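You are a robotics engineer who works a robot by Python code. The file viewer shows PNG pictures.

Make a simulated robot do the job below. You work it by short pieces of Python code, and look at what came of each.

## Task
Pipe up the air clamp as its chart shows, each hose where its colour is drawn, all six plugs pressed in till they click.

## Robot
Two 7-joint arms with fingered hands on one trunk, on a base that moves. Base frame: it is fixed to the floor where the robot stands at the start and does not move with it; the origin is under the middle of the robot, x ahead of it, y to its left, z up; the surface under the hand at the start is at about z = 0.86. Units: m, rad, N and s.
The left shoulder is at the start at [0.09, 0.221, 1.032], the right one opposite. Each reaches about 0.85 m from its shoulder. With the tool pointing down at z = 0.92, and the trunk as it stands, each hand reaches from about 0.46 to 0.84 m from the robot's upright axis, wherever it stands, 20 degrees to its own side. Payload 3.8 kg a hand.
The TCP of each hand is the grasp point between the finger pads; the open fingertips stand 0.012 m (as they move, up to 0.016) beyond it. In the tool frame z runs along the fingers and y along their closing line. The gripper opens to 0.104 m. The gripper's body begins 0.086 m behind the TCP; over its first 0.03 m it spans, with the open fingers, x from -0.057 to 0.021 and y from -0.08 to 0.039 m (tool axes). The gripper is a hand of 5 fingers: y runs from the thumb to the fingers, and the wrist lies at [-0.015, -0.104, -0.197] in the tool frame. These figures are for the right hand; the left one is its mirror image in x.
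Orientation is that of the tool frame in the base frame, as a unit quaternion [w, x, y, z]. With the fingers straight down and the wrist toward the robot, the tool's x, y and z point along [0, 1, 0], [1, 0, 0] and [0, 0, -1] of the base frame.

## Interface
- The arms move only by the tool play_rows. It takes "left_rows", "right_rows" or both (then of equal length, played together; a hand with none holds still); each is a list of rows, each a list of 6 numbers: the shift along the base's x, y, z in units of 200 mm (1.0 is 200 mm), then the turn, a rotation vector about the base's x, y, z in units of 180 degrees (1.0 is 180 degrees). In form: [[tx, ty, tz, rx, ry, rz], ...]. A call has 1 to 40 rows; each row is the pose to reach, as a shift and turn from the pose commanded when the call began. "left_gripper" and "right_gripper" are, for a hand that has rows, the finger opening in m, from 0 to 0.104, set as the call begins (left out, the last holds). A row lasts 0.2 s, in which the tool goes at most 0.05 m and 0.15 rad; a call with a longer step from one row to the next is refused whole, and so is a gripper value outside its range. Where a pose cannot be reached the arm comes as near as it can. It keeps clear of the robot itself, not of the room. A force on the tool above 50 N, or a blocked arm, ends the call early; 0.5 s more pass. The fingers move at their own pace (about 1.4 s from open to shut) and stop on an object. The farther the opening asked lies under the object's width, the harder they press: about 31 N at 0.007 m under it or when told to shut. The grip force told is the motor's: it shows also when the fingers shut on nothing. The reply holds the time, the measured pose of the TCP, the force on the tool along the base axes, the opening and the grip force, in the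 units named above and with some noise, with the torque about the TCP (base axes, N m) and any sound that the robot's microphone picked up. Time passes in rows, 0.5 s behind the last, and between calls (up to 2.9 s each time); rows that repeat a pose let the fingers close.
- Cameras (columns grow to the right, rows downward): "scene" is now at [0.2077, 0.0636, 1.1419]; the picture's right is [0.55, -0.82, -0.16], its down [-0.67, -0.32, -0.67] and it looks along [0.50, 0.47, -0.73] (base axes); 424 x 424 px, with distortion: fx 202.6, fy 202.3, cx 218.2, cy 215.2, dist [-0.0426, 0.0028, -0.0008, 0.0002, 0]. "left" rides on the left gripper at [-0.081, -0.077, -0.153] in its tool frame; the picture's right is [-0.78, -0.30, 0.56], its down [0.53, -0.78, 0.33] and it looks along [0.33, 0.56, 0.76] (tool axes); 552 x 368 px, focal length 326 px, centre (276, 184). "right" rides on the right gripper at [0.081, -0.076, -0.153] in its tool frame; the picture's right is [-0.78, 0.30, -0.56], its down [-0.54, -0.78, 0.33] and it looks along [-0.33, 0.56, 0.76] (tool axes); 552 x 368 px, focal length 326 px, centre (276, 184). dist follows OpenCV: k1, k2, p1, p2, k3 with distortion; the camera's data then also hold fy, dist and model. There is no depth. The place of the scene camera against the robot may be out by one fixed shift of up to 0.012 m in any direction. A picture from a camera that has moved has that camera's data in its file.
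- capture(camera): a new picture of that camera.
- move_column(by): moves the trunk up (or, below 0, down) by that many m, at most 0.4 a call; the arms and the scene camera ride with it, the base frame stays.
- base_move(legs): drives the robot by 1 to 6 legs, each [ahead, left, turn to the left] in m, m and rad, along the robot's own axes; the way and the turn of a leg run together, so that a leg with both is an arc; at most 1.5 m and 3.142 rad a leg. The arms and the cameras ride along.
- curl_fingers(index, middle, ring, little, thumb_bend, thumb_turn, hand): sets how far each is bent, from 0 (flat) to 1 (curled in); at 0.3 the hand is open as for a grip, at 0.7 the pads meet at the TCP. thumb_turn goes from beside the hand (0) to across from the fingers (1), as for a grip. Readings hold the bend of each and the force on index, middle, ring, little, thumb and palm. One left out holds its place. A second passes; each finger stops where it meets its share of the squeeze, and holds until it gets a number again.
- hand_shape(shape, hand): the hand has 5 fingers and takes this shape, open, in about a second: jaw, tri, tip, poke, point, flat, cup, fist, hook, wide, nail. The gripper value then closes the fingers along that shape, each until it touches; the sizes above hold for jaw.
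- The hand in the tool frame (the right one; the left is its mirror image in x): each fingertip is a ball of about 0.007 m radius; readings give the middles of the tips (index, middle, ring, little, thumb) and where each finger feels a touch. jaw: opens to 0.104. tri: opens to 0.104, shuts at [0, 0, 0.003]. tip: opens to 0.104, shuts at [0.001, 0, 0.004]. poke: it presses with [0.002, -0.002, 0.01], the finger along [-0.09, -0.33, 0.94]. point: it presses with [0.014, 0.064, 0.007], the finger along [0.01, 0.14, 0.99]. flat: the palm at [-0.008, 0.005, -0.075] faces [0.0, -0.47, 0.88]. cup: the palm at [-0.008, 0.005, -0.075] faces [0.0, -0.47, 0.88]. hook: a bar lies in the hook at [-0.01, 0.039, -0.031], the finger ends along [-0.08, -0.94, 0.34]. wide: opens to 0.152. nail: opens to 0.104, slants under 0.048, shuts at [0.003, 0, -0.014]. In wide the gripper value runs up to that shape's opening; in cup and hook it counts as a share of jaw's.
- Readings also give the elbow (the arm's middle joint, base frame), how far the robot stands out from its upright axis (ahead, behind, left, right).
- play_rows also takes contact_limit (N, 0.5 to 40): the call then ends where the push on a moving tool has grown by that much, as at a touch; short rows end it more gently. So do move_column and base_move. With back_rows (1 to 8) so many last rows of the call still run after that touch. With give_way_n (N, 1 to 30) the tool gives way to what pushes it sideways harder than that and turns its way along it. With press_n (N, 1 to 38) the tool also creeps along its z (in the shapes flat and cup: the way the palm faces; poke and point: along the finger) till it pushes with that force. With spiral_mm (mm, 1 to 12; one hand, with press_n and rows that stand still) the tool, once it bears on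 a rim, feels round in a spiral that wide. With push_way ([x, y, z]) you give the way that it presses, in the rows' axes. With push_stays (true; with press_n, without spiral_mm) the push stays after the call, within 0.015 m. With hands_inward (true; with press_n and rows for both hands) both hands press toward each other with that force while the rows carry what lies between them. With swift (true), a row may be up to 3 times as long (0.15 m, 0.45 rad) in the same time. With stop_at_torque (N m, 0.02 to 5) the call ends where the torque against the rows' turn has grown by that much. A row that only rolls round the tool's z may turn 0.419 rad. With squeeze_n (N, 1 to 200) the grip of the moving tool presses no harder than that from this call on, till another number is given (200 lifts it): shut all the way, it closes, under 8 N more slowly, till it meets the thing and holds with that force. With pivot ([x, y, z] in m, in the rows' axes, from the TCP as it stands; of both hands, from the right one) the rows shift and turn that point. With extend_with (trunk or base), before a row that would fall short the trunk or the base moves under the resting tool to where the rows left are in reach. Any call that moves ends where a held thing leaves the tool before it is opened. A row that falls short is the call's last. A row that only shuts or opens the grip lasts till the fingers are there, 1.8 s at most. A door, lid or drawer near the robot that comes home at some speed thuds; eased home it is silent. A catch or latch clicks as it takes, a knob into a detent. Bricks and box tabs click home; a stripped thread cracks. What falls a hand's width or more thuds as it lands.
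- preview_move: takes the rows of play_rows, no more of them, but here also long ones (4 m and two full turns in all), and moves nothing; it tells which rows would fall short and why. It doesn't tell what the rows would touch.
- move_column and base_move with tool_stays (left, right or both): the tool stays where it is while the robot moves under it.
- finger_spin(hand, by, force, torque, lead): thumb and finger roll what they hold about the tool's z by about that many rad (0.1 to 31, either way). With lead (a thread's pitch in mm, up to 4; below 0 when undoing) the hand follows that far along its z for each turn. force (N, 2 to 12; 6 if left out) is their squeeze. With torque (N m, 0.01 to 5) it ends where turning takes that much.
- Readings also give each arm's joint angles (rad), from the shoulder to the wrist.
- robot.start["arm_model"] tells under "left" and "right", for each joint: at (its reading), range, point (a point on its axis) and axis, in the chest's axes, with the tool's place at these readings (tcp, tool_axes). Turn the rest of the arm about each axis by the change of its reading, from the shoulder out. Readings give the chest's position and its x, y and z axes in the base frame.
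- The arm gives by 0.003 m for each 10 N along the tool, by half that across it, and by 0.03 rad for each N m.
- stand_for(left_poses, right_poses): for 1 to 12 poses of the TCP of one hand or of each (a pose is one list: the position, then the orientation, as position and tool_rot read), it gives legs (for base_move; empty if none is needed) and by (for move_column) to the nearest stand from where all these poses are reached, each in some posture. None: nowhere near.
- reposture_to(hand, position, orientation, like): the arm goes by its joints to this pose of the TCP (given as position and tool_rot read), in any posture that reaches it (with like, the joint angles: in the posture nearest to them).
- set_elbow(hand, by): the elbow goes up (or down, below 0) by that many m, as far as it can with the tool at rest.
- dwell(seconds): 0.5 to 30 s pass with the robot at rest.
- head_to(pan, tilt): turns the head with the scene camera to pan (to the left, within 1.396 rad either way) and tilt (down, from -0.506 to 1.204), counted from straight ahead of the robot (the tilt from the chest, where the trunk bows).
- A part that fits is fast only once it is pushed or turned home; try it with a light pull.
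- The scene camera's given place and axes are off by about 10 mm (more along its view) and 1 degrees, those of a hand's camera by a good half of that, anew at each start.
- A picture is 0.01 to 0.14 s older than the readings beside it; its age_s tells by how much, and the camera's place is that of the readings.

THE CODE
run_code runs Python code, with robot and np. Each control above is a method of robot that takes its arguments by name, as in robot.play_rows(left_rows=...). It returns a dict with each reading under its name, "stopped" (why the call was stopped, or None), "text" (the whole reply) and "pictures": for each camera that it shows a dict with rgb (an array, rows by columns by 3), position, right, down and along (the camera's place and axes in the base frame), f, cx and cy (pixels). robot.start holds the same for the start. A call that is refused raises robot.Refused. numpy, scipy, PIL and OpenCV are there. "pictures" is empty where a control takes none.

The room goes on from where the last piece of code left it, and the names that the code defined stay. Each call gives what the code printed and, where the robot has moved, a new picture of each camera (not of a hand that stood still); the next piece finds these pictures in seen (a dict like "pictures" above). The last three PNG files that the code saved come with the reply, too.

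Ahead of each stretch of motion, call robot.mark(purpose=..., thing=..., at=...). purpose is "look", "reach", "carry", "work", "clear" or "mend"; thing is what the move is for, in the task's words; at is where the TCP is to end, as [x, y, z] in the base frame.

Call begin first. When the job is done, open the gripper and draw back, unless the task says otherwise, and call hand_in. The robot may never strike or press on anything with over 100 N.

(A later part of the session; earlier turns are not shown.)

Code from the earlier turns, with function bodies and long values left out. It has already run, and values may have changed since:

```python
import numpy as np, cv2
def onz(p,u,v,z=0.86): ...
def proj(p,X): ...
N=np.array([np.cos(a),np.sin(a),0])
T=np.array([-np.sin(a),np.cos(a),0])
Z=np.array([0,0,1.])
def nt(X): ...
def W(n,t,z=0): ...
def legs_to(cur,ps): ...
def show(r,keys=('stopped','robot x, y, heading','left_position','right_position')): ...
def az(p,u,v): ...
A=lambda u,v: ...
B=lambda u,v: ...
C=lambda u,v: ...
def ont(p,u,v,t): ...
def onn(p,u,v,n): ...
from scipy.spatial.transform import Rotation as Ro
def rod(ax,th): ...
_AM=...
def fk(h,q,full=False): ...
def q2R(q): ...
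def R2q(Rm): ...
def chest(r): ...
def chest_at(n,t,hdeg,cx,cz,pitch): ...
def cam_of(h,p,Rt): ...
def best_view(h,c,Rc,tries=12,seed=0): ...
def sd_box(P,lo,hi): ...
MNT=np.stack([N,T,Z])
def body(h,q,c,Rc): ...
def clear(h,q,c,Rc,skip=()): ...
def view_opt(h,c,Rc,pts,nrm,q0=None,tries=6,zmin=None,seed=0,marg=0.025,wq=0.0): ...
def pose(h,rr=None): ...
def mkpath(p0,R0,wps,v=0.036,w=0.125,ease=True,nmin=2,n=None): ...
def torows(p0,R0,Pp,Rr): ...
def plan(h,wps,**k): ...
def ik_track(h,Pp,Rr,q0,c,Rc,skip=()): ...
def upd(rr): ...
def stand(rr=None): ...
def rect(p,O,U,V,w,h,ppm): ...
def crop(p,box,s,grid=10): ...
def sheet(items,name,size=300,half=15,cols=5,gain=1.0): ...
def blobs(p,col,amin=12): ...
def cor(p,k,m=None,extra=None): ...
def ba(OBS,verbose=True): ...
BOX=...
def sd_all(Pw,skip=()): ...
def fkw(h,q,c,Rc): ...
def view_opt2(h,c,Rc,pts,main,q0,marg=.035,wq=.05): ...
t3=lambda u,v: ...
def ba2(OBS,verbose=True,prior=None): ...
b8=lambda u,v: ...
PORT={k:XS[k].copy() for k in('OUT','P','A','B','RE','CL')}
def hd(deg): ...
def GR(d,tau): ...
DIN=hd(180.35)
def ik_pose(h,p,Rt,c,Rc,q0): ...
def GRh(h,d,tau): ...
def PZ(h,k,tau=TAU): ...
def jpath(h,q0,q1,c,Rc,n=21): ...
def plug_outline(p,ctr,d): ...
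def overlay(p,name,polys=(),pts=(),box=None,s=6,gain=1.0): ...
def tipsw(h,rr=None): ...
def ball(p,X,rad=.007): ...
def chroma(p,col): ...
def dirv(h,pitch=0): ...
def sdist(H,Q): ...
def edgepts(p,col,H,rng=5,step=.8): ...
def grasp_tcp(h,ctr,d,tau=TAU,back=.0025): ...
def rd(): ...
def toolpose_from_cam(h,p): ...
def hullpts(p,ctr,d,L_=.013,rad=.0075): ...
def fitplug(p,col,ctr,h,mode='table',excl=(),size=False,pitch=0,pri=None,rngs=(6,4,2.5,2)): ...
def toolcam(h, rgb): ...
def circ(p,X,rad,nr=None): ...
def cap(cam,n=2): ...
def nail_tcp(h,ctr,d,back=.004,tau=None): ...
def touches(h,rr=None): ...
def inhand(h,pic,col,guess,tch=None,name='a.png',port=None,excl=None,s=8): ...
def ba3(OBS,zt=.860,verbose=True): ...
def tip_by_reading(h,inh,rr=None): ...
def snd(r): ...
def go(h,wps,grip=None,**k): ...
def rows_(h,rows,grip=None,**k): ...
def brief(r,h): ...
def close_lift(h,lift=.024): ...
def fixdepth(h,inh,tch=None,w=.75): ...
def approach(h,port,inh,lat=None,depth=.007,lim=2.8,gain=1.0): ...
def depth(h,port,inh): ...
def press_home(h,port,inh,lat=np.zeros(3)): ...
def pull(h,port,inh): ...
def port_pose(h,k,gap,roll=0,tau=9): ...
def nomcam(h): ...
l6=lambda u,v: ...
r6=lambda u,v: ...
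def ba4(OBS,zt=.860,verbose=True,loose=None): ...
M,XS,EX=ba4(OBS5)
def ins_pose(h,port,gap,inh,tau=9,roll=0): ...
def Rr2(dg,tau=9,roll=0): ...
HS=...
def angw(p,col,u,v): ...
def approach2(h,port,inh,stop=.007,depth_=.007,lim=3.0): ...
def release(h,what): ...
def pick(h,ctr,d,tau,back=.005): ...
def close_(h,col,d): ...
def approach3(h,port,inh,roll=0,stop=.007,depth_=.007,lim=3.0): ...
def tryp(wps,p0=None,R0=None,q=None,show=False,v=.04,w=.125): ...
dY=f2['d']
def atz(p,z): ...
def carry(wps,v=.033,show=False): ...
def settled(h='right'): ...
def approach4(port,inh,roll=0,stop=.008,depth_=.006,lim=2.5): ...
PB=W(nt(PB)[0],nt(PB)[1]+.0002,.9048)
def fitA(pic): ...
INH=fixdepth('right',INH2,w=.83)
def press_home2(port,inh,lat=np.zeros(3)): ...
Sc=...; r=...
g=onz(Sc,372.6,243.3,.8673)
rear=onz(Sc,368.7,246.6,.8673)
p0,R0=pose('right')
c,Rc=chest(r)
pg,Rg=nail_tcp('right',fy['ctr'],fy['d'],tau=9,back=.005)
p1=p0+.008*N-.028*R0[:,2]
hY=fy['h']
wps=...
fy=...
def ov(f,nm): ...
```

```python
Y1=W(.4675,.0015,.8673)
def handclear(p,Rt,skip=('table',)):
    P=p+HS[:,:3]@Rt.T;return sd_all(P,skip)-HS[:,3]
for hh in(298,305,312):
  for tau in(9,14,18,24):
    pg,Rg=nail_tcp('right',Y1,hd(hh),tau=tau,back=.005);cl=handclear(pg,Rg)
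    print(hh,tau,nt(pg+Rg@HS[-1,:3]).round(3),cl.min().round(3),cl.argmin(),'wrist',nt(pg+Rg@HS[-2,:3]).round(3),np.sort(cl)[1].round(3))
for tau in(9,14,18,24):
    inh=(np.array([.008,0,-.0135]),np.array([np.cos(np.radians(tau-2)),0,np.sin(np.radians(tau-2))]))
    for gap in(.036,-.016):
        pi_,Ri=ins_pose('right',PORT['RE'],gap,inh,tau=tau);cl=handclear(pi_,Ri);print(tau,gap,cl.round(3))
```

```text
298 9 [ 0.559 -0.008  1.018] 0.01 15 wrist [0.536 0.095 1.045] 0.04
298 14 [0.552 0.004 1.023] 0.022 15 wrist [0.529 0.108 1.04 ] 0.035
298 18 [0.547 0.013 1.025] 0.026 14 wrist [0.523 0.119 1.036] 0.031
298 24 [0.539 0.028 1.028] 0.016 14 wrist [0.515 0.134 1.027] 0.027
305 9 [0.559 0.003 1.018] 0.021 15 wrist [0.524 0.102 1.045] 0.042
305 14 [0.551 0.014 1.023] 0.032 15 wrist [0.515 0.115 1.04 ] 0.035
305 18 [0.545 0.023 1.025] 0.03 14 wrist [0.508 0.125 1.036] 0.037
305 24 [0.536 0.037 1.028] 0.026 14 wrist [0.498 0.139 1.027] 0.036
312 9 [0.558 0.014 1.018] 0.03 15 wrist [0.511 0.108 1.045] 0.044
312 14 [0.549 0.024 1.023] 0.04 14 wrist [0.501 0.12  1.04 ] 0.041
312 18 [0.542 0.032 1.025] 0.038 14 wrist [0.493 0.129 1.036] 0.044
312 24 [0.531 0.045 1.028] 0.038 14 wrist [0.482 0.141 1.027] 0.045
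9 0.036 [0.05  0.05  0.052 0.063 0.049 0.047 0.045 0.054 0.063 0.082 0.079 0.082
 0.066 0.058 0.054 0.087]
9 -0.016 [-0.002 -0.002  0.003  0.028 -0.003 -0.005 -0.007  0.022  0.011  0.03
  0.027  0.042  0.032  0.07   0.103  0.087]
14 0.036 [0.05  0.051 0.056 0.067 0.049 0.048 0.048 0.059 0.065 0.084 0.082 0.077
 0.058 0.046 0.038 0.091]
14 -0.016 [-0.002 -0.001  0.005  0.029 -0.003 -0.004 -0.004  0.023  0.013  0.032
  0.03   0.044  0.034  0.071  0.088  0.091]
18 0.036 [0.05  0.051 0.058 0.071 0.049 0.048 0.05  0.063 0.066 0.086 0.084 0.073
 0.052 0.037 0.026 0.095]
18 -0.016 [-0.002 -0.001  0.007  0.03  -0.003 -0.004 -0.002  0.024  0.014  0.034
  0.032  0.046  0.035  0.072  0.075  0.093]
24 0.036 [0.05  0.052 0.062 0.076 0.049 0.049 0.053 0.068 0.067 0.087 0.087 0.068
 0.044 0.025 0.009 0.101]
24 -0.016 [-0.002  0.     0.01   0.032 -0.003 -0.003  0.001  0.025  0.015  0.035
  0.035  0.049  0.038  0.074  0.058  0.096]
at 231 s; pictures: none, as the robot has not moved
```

```python
TY=15
pg,Rg=nail_tcp('right',Y1,hd(299),tau=TY,back=.005)
wpsR=[(p1,R0),(W(.622,.235,.975),Rr2(182,tau=10,roll=18)),(W(.595,.17,1.04),Rr2(205,tau=12,roll=8)),(W(.52,.07,1.02),Rr2(255,tau=TY)),(W(.468,.015,.95),Rr2(292,tau=TY)),(pg+.034*Z,Rg)]
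Pp,Rr,o=tryp(wpsR,show=True)
rowsR=torows(p0,R0,Pp,Rr);print(robot.preview_move(right_rows=rowsR)['text'][:200])
qh=o[-1][0];print('elbow',nt(c+Rc@fk('right',qh,True)[2][3]))
o2=ik_track('right',[pg],[Rg],qh,c,Rc,skip=('table',));print(o2, clear('right',o2[0][0],c,Rc,('table',)).round(3))
inh=(np.array([.008,0,-.0135]),np.array([np.cos(np.radians(TY-2)),0,np.sin(np.radians(TY-2))]))
pi_,Ri=ins_pose('right',PORT['RE'],.036,inh,tau=TY)
wpsC=[(W(.46,.025,.90),Rr2(290,tau=TY)),(W(.45,.16,.95),Rr2(240,tau=TY)),(W(.47,.30,.965),Rr2(195,tau=TY)),(W(.55,.35,.975),Rr2(180,tau=TY)),(W(.635,.38,.965),Rr2(180,tau=TY)),(W(.655,.46,.925),Rr2(180,tau=TY)),(pi_,Ri)]
_=tryp(wpsC,p0=pg,R0=Rg,q=o2[0][0],show=True,v=.033)
```

```text
[0.617 0.254 0.909] [-0.8   2.35  0.16  1.45 -0.47  0.87  1.8 ] 0.0 0.007
[0.623 0.248 0.945] [-0.76  2.33  0.19  1.38 -0.46  1.03  1.77] 0.0001 0.025
[0.621 0.233 0.978] [-0.73  2.29  0.21  1.31 -0.45  1.19  1.71] 0.0001 0.035
[0.615 0.217 1.003] [-0.68  2.24  0.23  1.28 -0.46  1.33  1.6 ] 0.0 0.045
[0.607 0.198 1.025] [-0.65  2.2   0.24  1.24 -0.48  1.46  1.49] 0.0 0.052
[0.599 0.179 1.038] [-0.63  2.18  0.24  1.19 -0.49  1.57  1.36] 0.0 0.062
[0.591 0.162 1.04 ] [-0.65  2.16  0.24  1.16 -0.51  1.66  1.24] 0.0 0.062
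[0.583 0.146 1.039] [-0.65  2.16  0.23  1.15 -0.55  1.72  1.12] 0.0 0.06
[0.573 0.132 1.037] [-0.64  2.15  0.21  1.16 -0.59  1.76  1.01] 0.0 0.06
[0.562 0.118 1.035] [-0.61  2.15  0.18  1.18 -0.64  1.8   0.9 ] 0.0 0.064
[0.551 0.105 1.032] [-0.58  2.14  0.14  1.22 -0.7   1.82  0.79] 0.0 0.07
[0.54  0.092 1.028] [-0.54  2.13  0.09  1.27 -0.76  1.83  0.69] 0.0 0.074
[0.529 0.08  1.024] [-0.49  2.13  0.03  1.33 -0.82  1.83  0.58] 0.0001 0.075
[0.519 0.069 1.019] [-0.44  2.13 -0.03  1.39 -0.88  1.82  0.48] 0.0001 0.079
[0.508 0.057 1.013] [-0.35  2.12 -0.12  1.47 -0.95  1.78  0.4 ] 0.0001 0.085
[0.496 0.046 1.003] [-0.27  2.13 -0.21  1.57 -1.03  1.73  0.32] 0.0 0.087
[0.485 0.036 0.991] [-0.2   2.13 -0.31  1.66 -1.11  1.66  0.25] 0.0 0.079
[0.476 0.026 0.975] [-0.16  2.14 -0.39  1.74 -1.18  1.59  0.18] 0.0 0.072
[0.469 0.017 0.956] [-0.14  2.14 -0.45  1.8  -1.27  1.5   0.13] 0.0 0.07
[0.466 0.01  0.929] [-0.18  2.12 -0.47  1.82 -1.36  1.43  0.11] 0.0 0.068
[0.466 0.006 0.9  ] [-0.25  2.06 -0.45  1.81 -1.43  1.38  0.11] 0.0 0.046
[0.466 0.004 0.887] [-0.29  2.04 -0.43  1.8  -1.47  1.36  0.11] 0.0 0.038
22 maxerr 0.0001 minclear 0.035 max q4 1.82 max q2 2.35 max dq 0.16
every row is in reach
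right fingertips at the last pose, as now bent (base frame): [[0.415, 0.172, 0.901], [0.414, 0.2, 0.931], [0.402, 0.215, 0.935], [0.393, 0.223, 0.939], [0.439, 0.203, 0.902]]
elbow [0.3065 0.0568 1.3132]
[(array([-0.4242,  1.9503, -0.3234,  1.7459, -1.5371,  1.3571,  0.1424]), np.float64(0.00011265446336350205), np.float64(0.025840840515914856))] [0.068 0.065 0.07  0.061 0.08  0.094 0.104 0.095 0.088 0.101 0.117 0.126
 0.059 0.035 0.032 0.026 0.357 0.298 0.247 0.189 0.114]
[0.464 0.01  0.87 ] [-0.36  1.98 -0.36  1.77 -1.48  1.38  0.16] 0.0 0.032
[0.46  0.023 0.898] [-0.28  2.03 -0.39  1.79 -1.37  1.44  0.21] 0.0 0.05
[0.457 0.039 0.91 ] [-0.27  2.04 -0.35  1.79 -1.29  1.49  0.29] 0.0 0.053
[0.455 0.056 0.92 ] [-0.28  2.04 -0.31  1.78 -1.2   1.53  0.38] 0.0 0.049
[0.453 0.074 0.929] [-0.29  2.04 -0.27  1.77 -1.11  1.56  0.48] 0.0 0.042
[0.451 0.093 0.935] [-0.3   2.05 -0.23  1.76 -1.02  1.57  0.59] 0.0 0.037
[0.45  0.113 0.941] [-0.32  2.05 -0.2   1.76 -0.94  1.57  0.69] 0.0 0.038
[0.449 0.134 0.945] [-0.33  2.05 -0.17  1.75 -0.86  1.56  0.8 ] 0.0 0.04
[0.45  0.154 0.949] [-0.34  2.06 -0.14  1.75 -0.78  1.54  0.91] 0.0 0.039
[0.451 0.174 0.952] [-0.35  2.06 -0.12  1.76 -0.71  1.5   1.01] 0.0 0.041
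[0.451 0.195 0.955] [-0.35  2.06 -0.11  1.77 -0.65  1.46  1.12] 0.0 0.044
[0.452 0.217 0.957] [-0.34  2.06 -0.09  1.79 -0.59  1.4   1.23] 0.0 0.046
[0.455 0.239 0.959] [-0.34  2.06 -0.08  1.81 -0.54  1.33  1.33] 0.0 0.047
[0.458 0.261 0.961] [-0.34  2.06 -0.07  1.83 -0.5   1.25  1.44] 0.0 0.043
[0.464 0.283 0.963] [-0.35  2.06 -0.05  1.86 -0.46  1.17  1.54] 0.0 0.039
[0.473 0.305 0.966] [-0.37  2.08 -0.01  1.87 -0.42  1.09  1.64] 0.0 0.04
[0.496 0.324 0.97 ] [-0.46  2.11  0.09  1.81 -0.37  1.05  1.71] 0.0 0.032
[0.528 0.34  0.974] [-0.58  2.16  0.19  1.71 -0.31  1.02  1.75] 0.0 0.024
[0.558 0.353 0.975] [-0.69  2.21  0.28  1.6  -0.25  1.01  1.78] 0.0 0.03
[0.594 0.361 0.973] [-0.84  2.29  0.38  1.42 -0.19  1.08  1.74] 0.0001 0.036
[0.626 0.37  0.968] [-0.97  2.37  0.45  1.23 -0.13  1.15  1.71] 0.0001 0.054
[0.639 0.391 0.962] [-1.05  2.44  0.49  1.13 -0.1   1.16  1.71] 0.0001 0.053
[0.647 0.42  0.949] [-1.13  2.51  0.55  1.05 -0.08  1.15  1.73] 0.0031 0.052
[0.653 0.45  0.932] [-1.13  2.55  0.57  0.98 -0.05  1.13  1.74] 0.0542 0.035
[0.656 0.474 0.913] [-1.13  2.55  0.59  0.96 -0.03  1.08  1.73] 0.0951 0.028
[0.654 0.49  0.897] [-1.13  2.55  0.6   0.98 -0.02  1.03  1.72] 0.1173 0.025
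[0.652 0.496 0.889] [-1.13  2.55  0.6   0.98 -0.02  1.    1.71] 0.1264 0.024
27 maxerr 0.1264 minclear 0.024 max q4 1.87 max q2 2.55 max dq 0.19
at 231 s; pictures: scene
```

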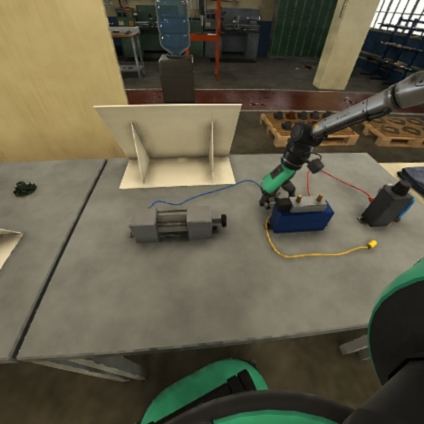

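```python
allw=wpsR+[(pg,Rg)]+wpsC+[ins_pose('right',PORT['RE'],-.016,inh,tau=TY)]
rw=torows(p0,R0,np.array([w[0] for w in allw]),np.array([w[1] for w in allw]))
print(robot.preview_move(right_rows=rw)['text'][:600])
def swivel(p,Rt,q,sgn,n=40,st=.12):
    q=np.array(q,float);m=_AM['right'];pc_=Rc.T@(p-c);Rtc=Rc.T@Rt;out=[];prev=None
    for i in range(n):
        for it in range(15):
            pp,RR,pts,axs=fk('right',q,True);e=np.r_[pc_-pp,.3*Ro.from_matrix(Rtc@RR.T).as_rotvec()]
            J=np.vstack([np.cross(axs,pp-pts).T,.3*axs.T])
            if np.linalg.norm(e)<1e-5:break
            q=q+np.linalg.pinv(J)@e
        out.append((q.copy(),nt(c+Rc@pts[3]),bool(((q>m['rng'][:,0])&(q<m['rng'][:,1])).all()),clear('right',q,c,Rc,('table',)).min()))
        nv=np.linalg.svd(J)[2][-1]
        if prev is None: nv=nv*np.sign(nv[0])*sgn
        elif nv@prev<0: nv=-nv
        prev=nv;q=q+st*nv
    return out
for x in swivel(pg,Rg,o2[0][0],1,n=30,st=.2): print(x[0].round(2),x[1].round(2),x[2],round(x[3],3))
print()
for x in swivel(pg,Rg,o2[0][0],-1,n=20,st=.2): print(x[0].round(2),x[1].round(2),x[2],round(x[3],3))
print(r['stands out'],r['robot x, y, heading'])
```

```text
every row is in reach
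right fingertips at the last pose, as now bent (base frame): [[0.353, 0.709, 0.904], [0.377, 0.696, 0.934], [0.396, 0.699, 0.939], [0.407, 0.703, 0.943], [0.368, 0.673, 0.905]]
[-0.42  1.95 -0.32  1.75 -1.54  1.36  0.14] [0.31 0.05 1.28] True 0.026
[-0.32  1.85 -0.35  1.75 -1.63  1.45  0.14] [0.3  0.04 1.26] True 0.026
[-0.19  1.77 -0.41  1.75 -1.7   1.53  0.13] [0.29 0.03 1.25] True 0.026
[-0.05  1.72 -0.51  1.75 -1.75  1.58  0.13] [0.28 0.02 1.24] True 0.026
[ 0.1   1.69 -0.63  1.75 -1.78  1.61  0.12] [0.27 0.02 1.23] True 0.026
[ 0.25  1.67 -0.75  1.75 -1.8   1.63  0.12] [0.27 0.02 1.22] True 0.026
[ 0.39  1.66 -0.89  1.75 -1.82  1.65  0.11] [0.27 0.01 1.22] True 0.026
[ 0.54  1.65 -1.02  1.75 -1.83  1.66  0.11] [0.26 0.01 1.22] True 0.026
[ 0.69  1.64 -1.16  1.75 -1.84  1.67  0.1 ] [0.26 0.01 1.21] True 0.026
[ 0.83  1.64 -1.29  1.75 -1.85  1.68  0.1 ] [0.26 0.01 1.21] True 0.026
[ 0.98  1.64 -1.43  1.75 -1.86  1.69  0.1 ] [0.26 0.01 1.21] True 0.026
[ 1.12  1.64 -1.57  1.75 -1.87  1.7   0.1 ] [0.26 0.01 1.21] True 0.026
[ 1.27  1.64 -1.71  1.75 -1.88  1.71  0.09] [0.26 0.01 1.2 ] True 0.026
[ 1.41  1.64 -1.84  1.75 -1.89  1.72  0.09] [0.26 0.01 1.2 ] True 0.026
[ 1.56  1.64 -1.98  1.75 -1.9   1.73  0.09] [0.26 0.01 1.2 ] True 0.026
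[ 1.7   1.65 -2.12  1.75 -1.91  1.74  0.08] [0.25 0.01 1.19] True 0.026
[ 1.85  1.66 -2.25  1.75 -1.92  1.75  0.08] [0.25 0.01 1.19] True 0.026
[ 1.99  1.67 -2.38  1.75 -1.94  1.76  0.07] [0.25 0.01 1.19] True 0.026
[ 2.14  1.69 -2.51  1.75 -1.96  1.79  0.07] [0.25 0.01 1.18] True 0.026
[ 2.29  1.72 -2.63  1.75 -1.99  1.82  0.05] [0.24 0.01 1.17] False 0.026
[ 2.43  1.77 -2.73  1.75 -2.05  1.86  0.03] [0.24 0.01 1.16] False 0.026
[ 2.56  1.85 -2.79  1.75 -2.13  1.92 -0.01] [0.23 0.01 1.14] False 0.026
[ 2.66  1.94 -2.82  1.75 -2.23  2.   -0.06] [0.22 0.02 1.11] False 0.026
[ 2.74  2.03 -2.82  1.75 -2.35  2.06 -0.13] [0.21 0.02 1.09] False 0.026
[ 2.81  2.13 -2.8   1.75 -2.48  2.12 -0.21] [0.21 0.04 1.06] False 0.026
[ 2.87  2.22 -2.78  1.75 -2.61  2.17 -0.29] [0.2  0.05 1.04] False 0.026
[ 2.92  2.31 -2.75  1.75 -2.74  2.21 -0.39] [0.2  0.06 1.02] False 0.026
[ 2.97  2.39 -2.72  1.75 -2.88  2.24 -0.49] [0.2  0.08 1.  ] False 0.026
[ 3.02  2.47 -2.69  1.75 -3.02  2.25 -0.59] [0.2  0.1  0.99] False 0.026
[ 3.07  2.55 -2.65  1.75 -3.16  2.26 -0.69] [0.2  0.12 0.97] False 0.026

[-0.42  1.95 -0.32  1.75 -1.54  1.36  0.14] [0.31 0.05 1.28] True 0.026
[-0.51  2.06 -0.33  1.75 -1.44  1.26  0.13] [0.33 0.07 1.3 ] True 0.026
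[-0.58  2.17 -0.35  1.75 -1.33  1.15  0.11] [0.35 0.09 1.32] True 0.026
[-0.65  2.27 -0.38  1.75 -1.22  1.06  0.08] [0.36 0.11 1.33] True 0.026
[-0.71  2.37 -0.42  1.75 -1.1   0.97  0.03] [0.38 0.14 1.33] True 0.026
[-0.77  2.47 -0.45  1.75 -0.98  0.89 -0.03] [0.39 0.16 1.33] True 0.026
[-0.83  2.55 -0.49  1.75 -0.84  0.82 -0.1 ] [0.4  0.19 1.33] True 0.026
[-0.88  2.63 -0.53  1.75 -0.71  0.76 -0.18] [0.41 0.21 1.33] False 0.026
[-0.93  2.71 -0.57  1.75 -0.57  0.71 -0.27] [0.42 0.23 1.33] False 0.026
[-0.98  2.77 -0.61  1.75 -0.42  0.68 -0.37] [0.42 0.25 1.32] False 0.026
[-1.03  2.83 -0.65  1.75 -0.28  0.65 -0.47] [0.43 0.27 1.31] False 0.026
[-1.07  2.89 -0.69  1.75 -0.13  0.64 -0.58] [0.43 0.29 1.3 ] False 0.026
[-1.12  2.94 -0.74  1.75  0.02  0.64 -0.69] [0.43 0.3  1.29] False 0.026
[-1.17  3.   -0.78  1.75  0.16  0.64 -0.79] [0.44 0.32 1.28] False 0.026
[-1.22  3.05 -0.83  1.75  0.31  0.66 -0.9 ] [0.44 0.33 1.27] False 0.026
[-1.28  3.1  -0.88  1.75  0.45  0.68 -1.  ] [0.44 0.35 1.25] False 0.026
[-1.34  3.14 -0.94  1.75  0.59  0.72 -1.1 ] [0.44 0.36 1.24] False 0.026
[-1.41  3.19 -1.    1.75  0.73  0.77 -1.18] [0.43 0.37 1.22] False 0.026
[-1.49  3.24 -1.07  1.75  0.86  0.82 -1.26] [0.43 0.38 1.2 ] False 0.026
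[-1.57  3.28 -1.15  1.75  0.99  0.89 -1.33] [0.42 0.39 1.17] False 0.026
[0.533, 0.38, 0.557, 0.497] [-0.1449, 0.4603, 0.738]
at 231 s; pictures: scene
```

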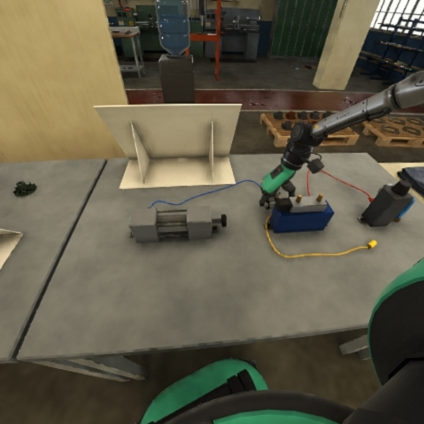

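```python
robot.mark(purpose="reach",thing="second yellow hose plug",at=[float(x) for x in wpsR[-1][0]])
r=upd(robot.play_rows(right_rows=rowsR,right_gripper=.023));brief(r,'right')
print(r['right_joint angles'],nt(np.array(r['right_elbow'])))
RY=cap('right',2);pc=cor(RY,'R');print(nt(toolpose_from_cam('right',RY)[0]))
f1=fitplug(pc,'y',Y1,-62,excl=[np.array([276,266,17])],rngs=(10,6,4,2.5,2));print(nt(f1['ctr']),f1['h'],f1['rms'])
overlay(pc,'a.png',[hullpts(pc,f1['ctr'],f1['d']),circ(pc,f1['ctr']+.027*f1['d'],.0032,f1['d'])],box=(190,170,340,310),s=6,gain=1.2)
```

```text
None | t 236.4 | pos [0.467  0.0015 0.8889] | F [0.1 0.4 0.2] | open 0.023 grip 0.1 [0.0, 0.0, 0.0, 0.0, 0.1, 0.1]
[-0.178, 1.953, -0.466, 1.792, -1.541, 1.45, 0.101] [0.291  0.0415 1.2965]
[0.465  0.0024 0.8885]
[0.4634 0.0015 0.8673] -63.69877445809455 0.23056108188608004
at 236 s; pictures: scene, right, a.png
```

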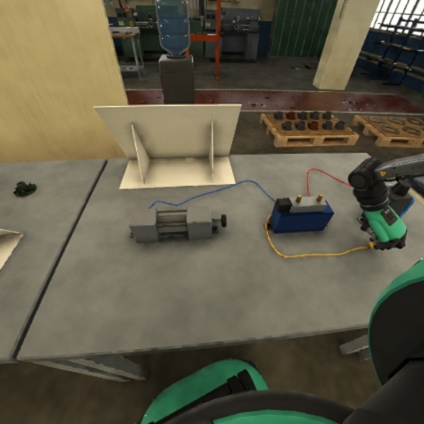

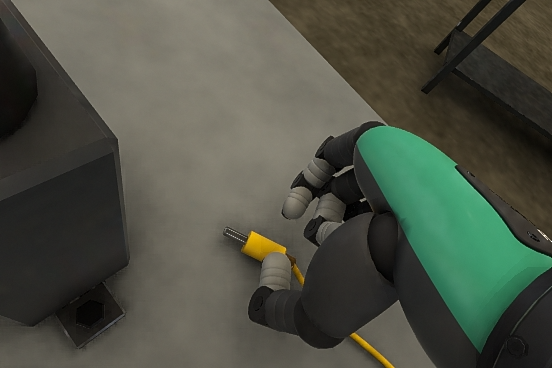

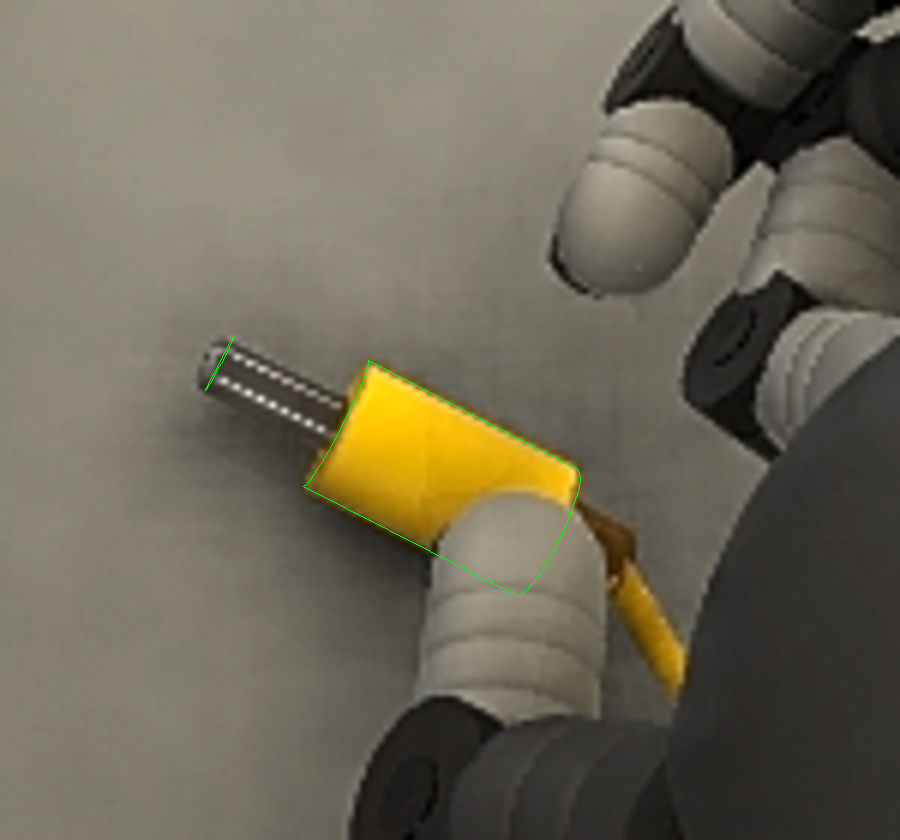

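```python
Y1=f1['ctr'];d1=f1['d']
pg,Rg=nail_tcp('right',Y1,d1,tau=TY,back=.005);print(nt(pg),handclear(pg,Rg).round(3))
p0,R0=pose('right');q0=np.array(r['right_joint angles']);c,Rc=chest(r)
wpsC[0]=(W(.458,.025,.90),Rr2(288,tau=TY))
Pp,Rr=mkpath(pg,Rg,wpsC,v=.033)
pe,Re=ins_pose('right',PORT['RE'],-.016,inh,tau=TY)
rw=torows(p0,R0,np.vstack([pg,Pp,pe]),np.concatenate([[Rg],Rr,[Re]]))
pv=robot.preview_move(right_rows=rw);print(len(rw),pv['text'][:700]);print([k for k in pv])
```

```text
[0.4621 0.0042 0.8528] [0.07  0.065 0.071 0.063 0.084 0.099 0.109 0.1   0.091 0.102 0.12  0.127
 0.06  0.035 0.034 0.022]
29 every row is in reach
right fingertips at the last pose, as now bent (base frame): [[0.351, 0.711, 0.902], [0.375, 0.698, 0.932], [0.394, 0.702, 0.937], [0.405, 0.705, 0.94], [0.366, 0.675, 0.903]]
['stopped', 'text', 'every row is in reach', 'right fingertips at the last pose, as now bent (base frame)', 'pictures']
at 236 s; pictures: scene
```

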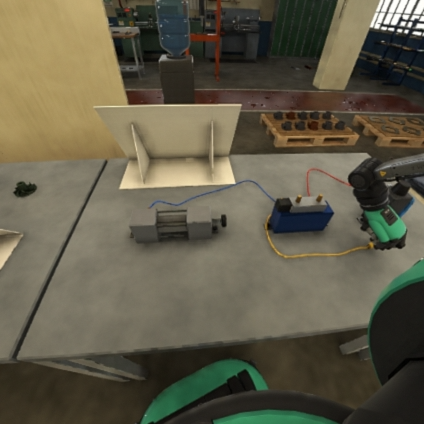

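```python
robot.mark(purpose="reach",thing="second yellow hose plug",at=[float(x) for x in pg])
r=pick('right',Y1,d1,TY)
ff=r['right_finger forces'];z=pose('right')[0][2];print(ff,z)
if z<.8548 and (ff[0]>.5 or ff[4]>.5) and not r['stopped']:
    r,INH=close_('right','y',d1);print(INH)
```

```text
None | t 238.4 | pos [0.4622 0.0063 0.8534] | F [0.2 0.2 0.5] | open 0.023 grip 0.0 [0.1, 0.0, 0.0, 0.0, 0.9, 0.0]
    right_touch [None, None, None, None, [-0.0029, -0.0218, -0.0074]]
None | t 239.3 | pos [0.4623 0.0054 0.8526] | F [0.6 1.4 3.3] | open 0.0233 grip 0.1 [0.2, 0.0, 0.1, 0.0, 3.4, 0.0]
    right_mean force [-0.76, 0.83, 4.08]
    right_touch [None, None, None, None, [-0.0018, -0.0213, -0.0082]]
[0.2, 0.0, 0.1, 0.0, 3.4, 0.0] 0.8526
None | t 241.0 | pos [0.4612 0.0055 0.8529] | F [-0.2 -1.2  2.7] | open 0.0107 grip 4.9 [7.6, 0.1, 0.0, 0.1, 5.1, 0.0]
    right_mean force [-0.02, -0.11, 2.81]
    right_touch [[0.0009, 0.0098, -0.0123], None, None, None, [0.0031, -0.008, -0.015]]
plug [0.461  0.0003 0.8643] head 296.0 pitch 1.3 rms 0.11 tool [ 0.0073  0.001  -0.0107] [0.9709 0.0096 0.2392]
(array([ 0.0079,  0.0003, -0.0119]), array([0.9709, 0.0096, 0.2392]))
at 241 s; pictures: scene, right, a.png
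```

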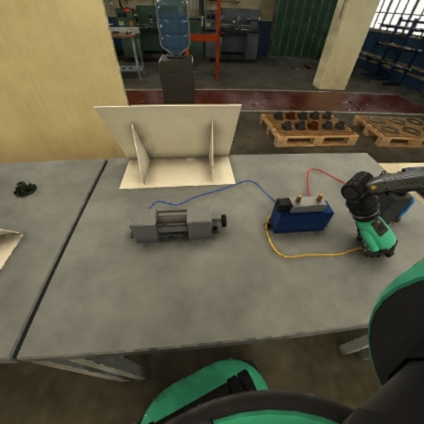

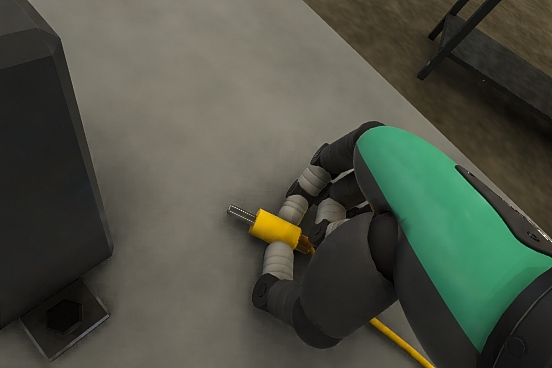

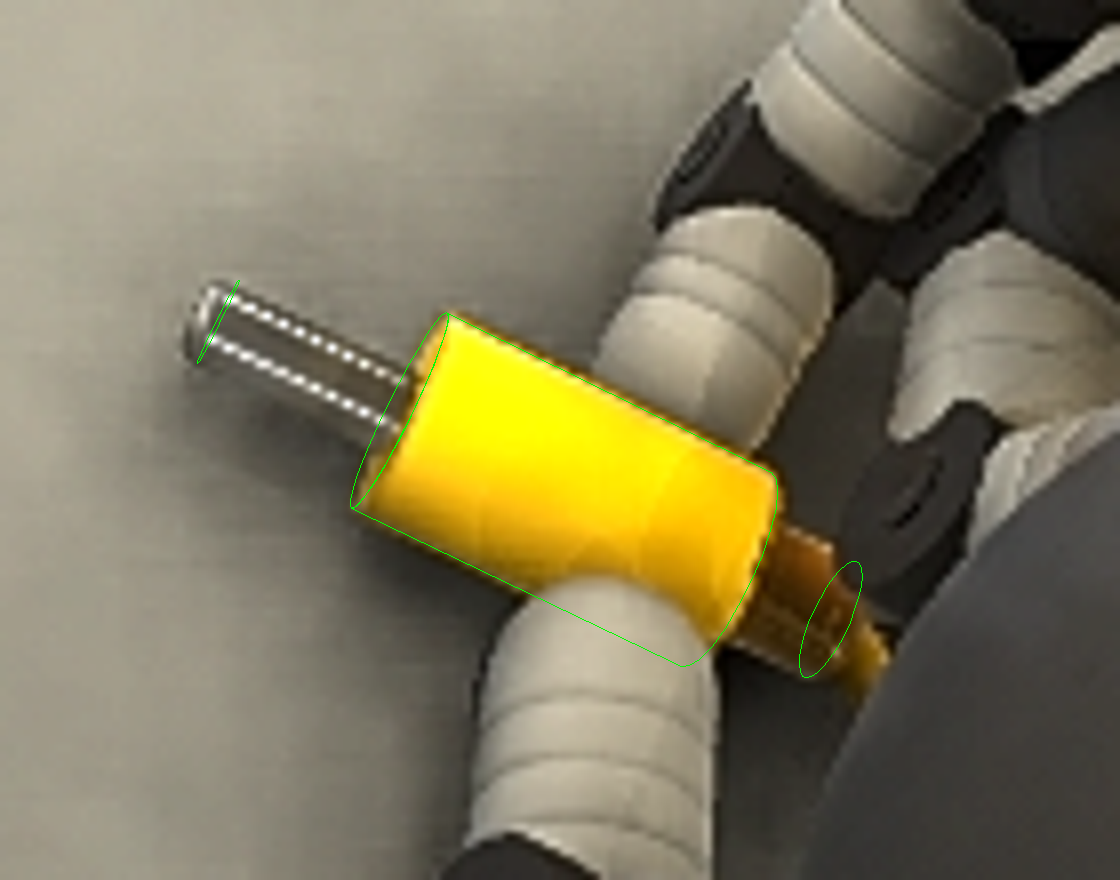

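```python
p0,R0=pose('right');q0=np.array(r['right_joint angles']);c,Rc=chest(r)
PR=W(.5842,.4963,.9062)
pi_,Ri=ins_pose('right',PR,.034,INH,tau=TY);print(nt(pi_),handclear(pi_,Ri).min())
wpsC=[(W(.458,.025,.90),Rr2(288,tau=TY)),(W(.447,.16,.945),Rr2(240,tau=TY)),(W(.465,.30,.965),Rr2(195,tau=TY)),(W(.55,.352,.977),Rr2(180,tau=TY)),(W(.635,.38,.965),Rr2(180,tau=TY)),(W(.655,.46,.925),Rr2(180,tau=TY)),(pi_,Ri)]
rows,ok=carry(wpsC)
if ok:
    robot.mark(purpose="carry",thing="yellow hose plug to cylinder RELEASE",at=[float(x) for x in pi_])
    r=upd(robot.play_rows(right_rows=rows)); brief(r,'right');print(r['right_joint angles'],nt(np.array(r['right_elbow'])),r['text'][:200])
    pic=cap('right',2);RR1=pic;print(nt(toolpose_from_cam('right',pic)[0]))
    INH2,cw,dw=inhand('right',pic,'y',INH,port=PR,s=6)
```

```text
[0.65   0.4964 0.8928] 0.03416505488090481
29 minclear 0.025218926612765022 every row is in reach
right fingertips at the last pose, as now bent (base frame): [[0.4, 0.722, 0.906], [0.425, 0.716, 0.943], [0.443, 0.721, 0.947], [0.455, 0.726, 0.949], [0.411, 0.698, 0.908]]
None | t 247.7 | pos [0.6483 0.4954 0.8909] | F [-0.3  0.2 -0.3] | open 0.0098 grip 3.1 [3.9, 0.0, 0.0, 0.1, 3.9, 0.0]
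    right_touch [[0.003, 0.0063, -0.0146], None, None, None, [0.0034, -0.008, -0.0159]]
[1.056, 0.487, -0.703, 0.915, -1.642, 1.497, 2.145] [0.4118 0.2515 1.0794] clock: 247.7
left_position: [-0.0778, 0.9326, 1.1572]
left_tool_rot: [0.018, 0.648, 0.741, 0.173]
left_contact_force: [-0.1, 0.1, -0.5]
left_torque: [0.02, -0.01, -0.04]
left_opening: 0.0247
left_gras
[0.6488 0.4966 0.8903]
plug [0.6433 0.4962 0.9032] head 181.1 pitch 3.4 rms 0.1 tool [ 0.0084 -0.0003 -0.0113] [ 0.9841 -0.0057  0.1774]
tip-port mm [32.2 -0.6 -1.4]
at 248 s; pictures: scene, right, a.png
```

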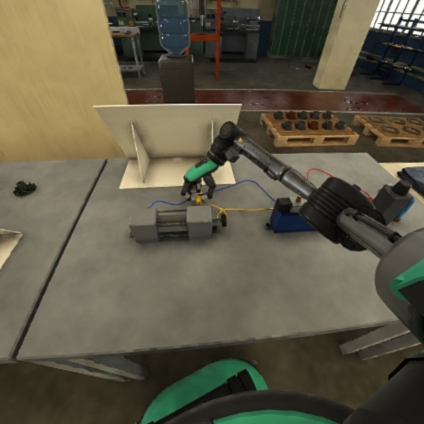

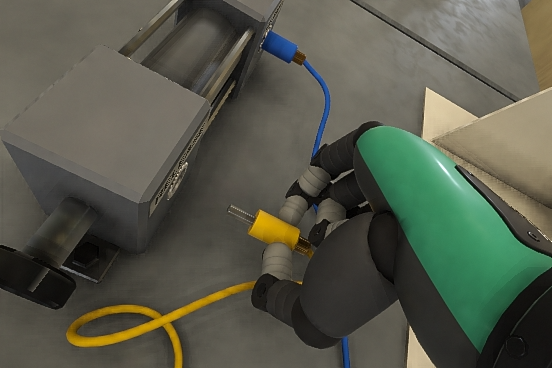

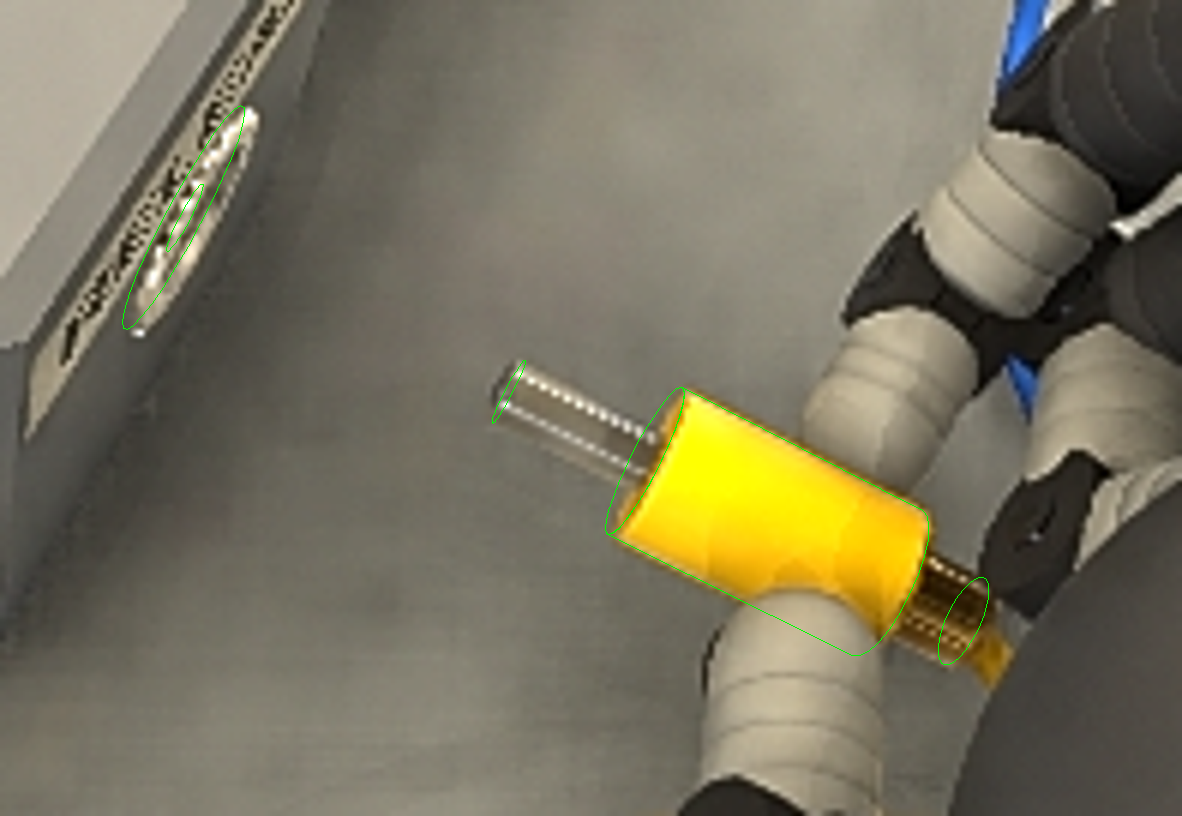

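```python
pc=cor(pic,'R');print(nt(pc['position']))
PC2=W(.584,.6409,.9062)
f=fitplug(pc,'b',PC2+.013*N,180,mode='free',pri=lambda c_,d:np.r_[(c_@T-.6409)/.0001,d[2]/.002,(d@T)/.002],excl=[np.r_[proj(pc,PC2)[0],9]],rngs=(4,2.5,2));print(nt(f['ctr']),f['rms'])
overlay(pc,'a.png',[hullpts(pc,f['ctr'],f['d']),circ(pc,PC2,.0115),hullpts(pc,PC2+.013*N,DIN)],box=(245,5,320,80),s=11,gain=1.3)
up=proj(pc,PR)[0]
overlay(pc,'b.png',[circ(pc,PR+.001*N,.0115),circ(pc,PR+.001*N,.0033)],box=(up[0]-35,up[1]-35,up[0]+35,up[1]+35),s=12,gain=1.3)
print(fixdepth('right',INH2,w=.83))
```

```text
[0.609  0.4148 1.0644]
[0.5964 0.6409 0.9057] 0.19411955740926282
(array([ 0.0096, -0.0016, -0.0137]), array([ 0.9841, -0.0057,  0.1774]))
at 248 s; pictures: a.png, b.png
```

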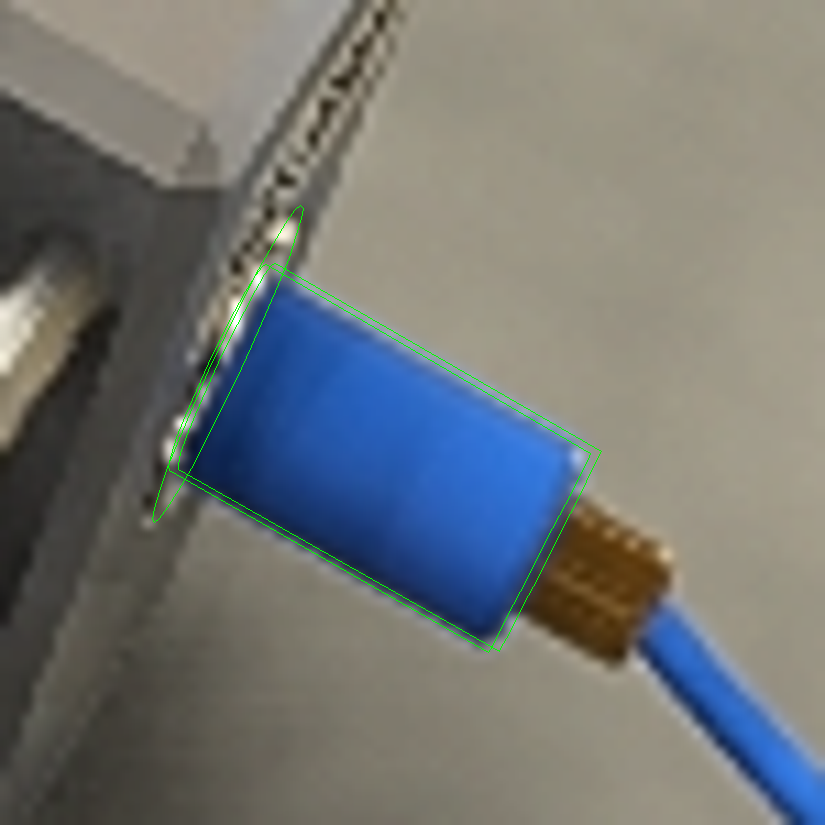

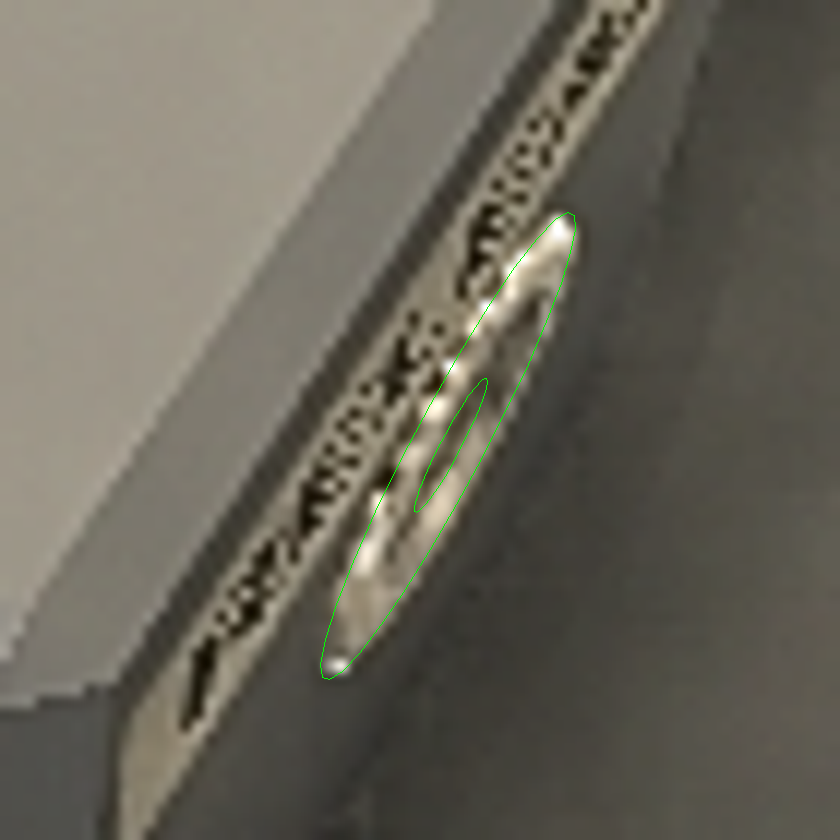

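```python
INH=fixdepth('right',INH2,w=.83)
dd=INH[1]+np.array([0,.006,.010]);INH=(INH[0],dd/np.linalg.norm(dd))
PR=W(.5848,.4962,.9065)
robot.mark(purpose="work",thing="yellow hose plug into cylinder RELEASE",at=[float(x) for x in ins_pose('right',PR,-.014,INH)[0]])
r,pic=approach4(PR,INH,stop=.009)
INH2,cw,dw=inhand('right',pic,'y',INH,port=PR,s=7)
INH3=fixdepth('right',INH2,w=.83);p,Rt=toolpose_from_cam('right',pic);print('tip-port',nt(p+Rt@(INH3[0]+.027*INH3[1])-PR)*1000)
```

```text
None | t 249.0 | pos [0.6292 0.4975 0.8918] | F [-0.  -0.1  0.4] | open 0.0098 grip 2.6 [3.9, 0.0, 0.1, 0.0, 3.9, 0.0]
    right_touch [[0.0036, 0.0061, -0.0141], None, None, None, [0.0027, -0.0082, -0.0145]]
gap 0.009743561503883284 lat [-0.0159  2.6035 -0.5366] dir [-0.9999 -0.0078  0.006 ]
stopped in row 11 (right hand): the force on the tool changed by as much as was asked; the commanded pose now lies on the row's line, as far along as the tool got | t 251.7 | pos [0.6172 0.5    0.8913] | F [ 2.6  0.1 -0.6] | open 0.0099 grip 3.4 [3.9, 0.1, 0.0, 0.0, 3.9, 0.0]
    right_touch [[0.0039, 0.0066, -0.014], None, None, None, [0.0031, -0.0077, -0.0146]]
TCP [0.6169 0.5004 0.8902] tip-port [-1.6025  2.3606 -0.8374]
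plug [0.6116 0.4999 0.903 ] head 181.6 pitch 0.4 rms 0.12 tool [ 0.0077 -0.0005 -0.0116] [ 0.9823 -0.0202  0.186 ]
tip-port mm [-0.2  3.  -3.3]
tip-port [-0.6141  2.1413 -1.6076]
at 252 s; pictures: scene, right, a.png
```

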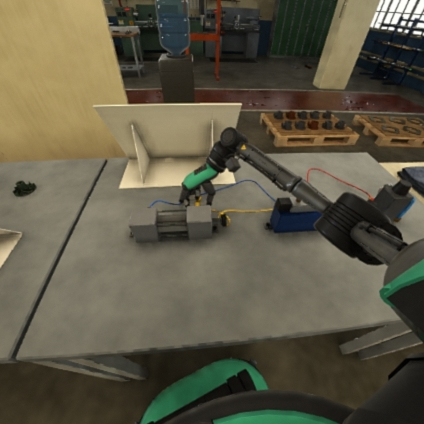

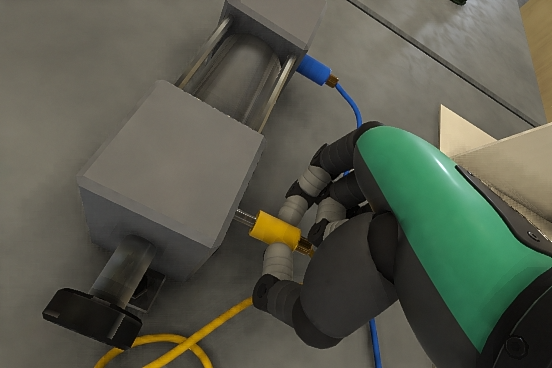

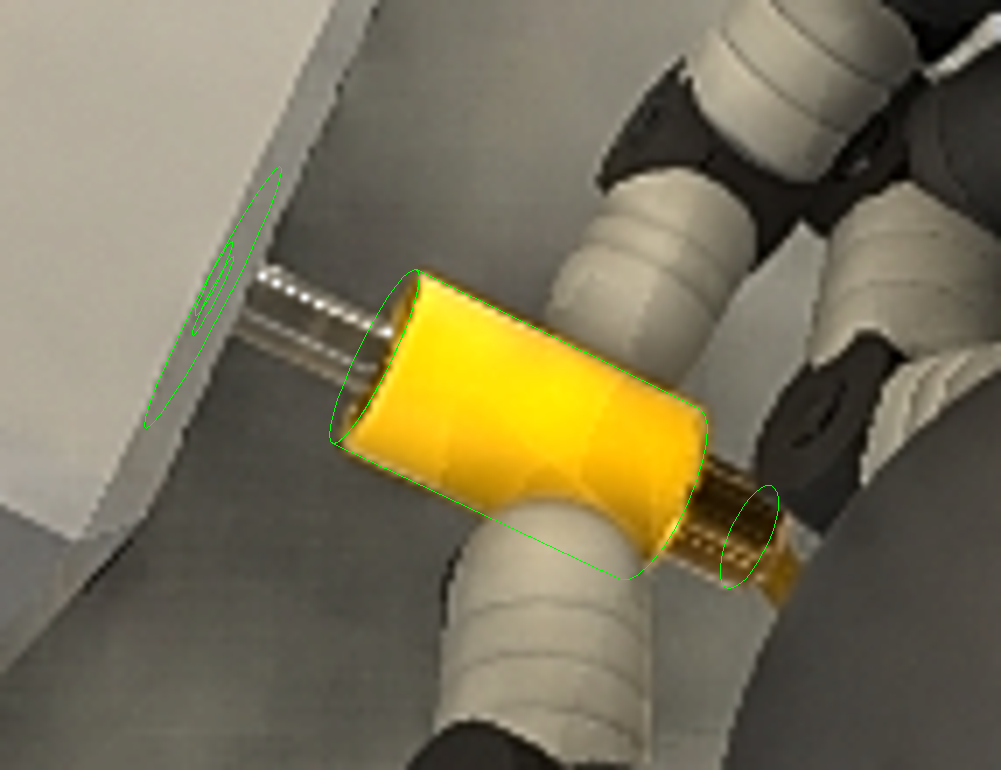

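```python
for i in range(2):
    (p,Rt),pic=settled();pc=cor(pic,'R')
    f=fitplug(pc,'b',PC2+.013*N,180,mode='free',pri=lambda c_,d:np.r_[(c_[2]-.9057)/.0001,d[2]/.002,(d@T)/.002],excl=[np.r_[proj(pc,PC2)[0],11]],rngs=(4,2.5,2));print('CL',nt(f['ctr']),f['rms'])
    INH2,cw,dw=inhand('right',pic,'y',INH,port=PR,s=7);INH3=fixdepth('right',INH2,w=.83);print(nt(p),'tip-port',nt(p+Rt@(INH3[0]+.027*INH3[1])-PR)*1000)
# block top corners in both pictures
def blk(pic,nm):
    pc=cor(pic,'R');z=.9345
    P=[W(.5315,.4665,z),W(.5815,.4665,z),W(.5815,.5265,z),W(.5315,.5265,z)]
    Q=np.array([proj(pc,x)[0] for x in P]);lo=Q.min(0)-20;hi=Q.max(0)+20
    overlay(pc,nm,[Q],box=(max(0,lo[0]),lo[1],hi[0],hi[1]),s=4,gain=1.3)
blk(RR1,'b.png');blk(pic,'c.png')
```

```text
CL [0.5953 0.6397 0.9057] 0.26774041437113627
plug [0.6116 0.4999 0.9031] head 181.6 pitch 0.4 rms 0.11 tool [ 0.0077 -0.0005 -0.0116] [ 0.9822 -0.0207  0.1864]
tip-port mm [-0.2  2.9 -3.2]
[0.6169 0.5004 0.8902] tip-port [-0.6016  2.1214 -1.6149]
CL [0.5953 0.6397 0.9057] 0.26149493070733265
plug [0.6116 0.4999 0.903 ] head 181.5 pitch 0.3 rms 0.11 tool [ 0.0076 -0.0005 -0.0116] [ 0.9821 -0.0195  0.1873]
tip-port mm [-0.1  3.  -3.3]
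[0.6169 0.5004 0.8902] tip-port [-0.5933  2.163  -1.6513]
at 252 s; pictures: a.png, b.png, c.png
```

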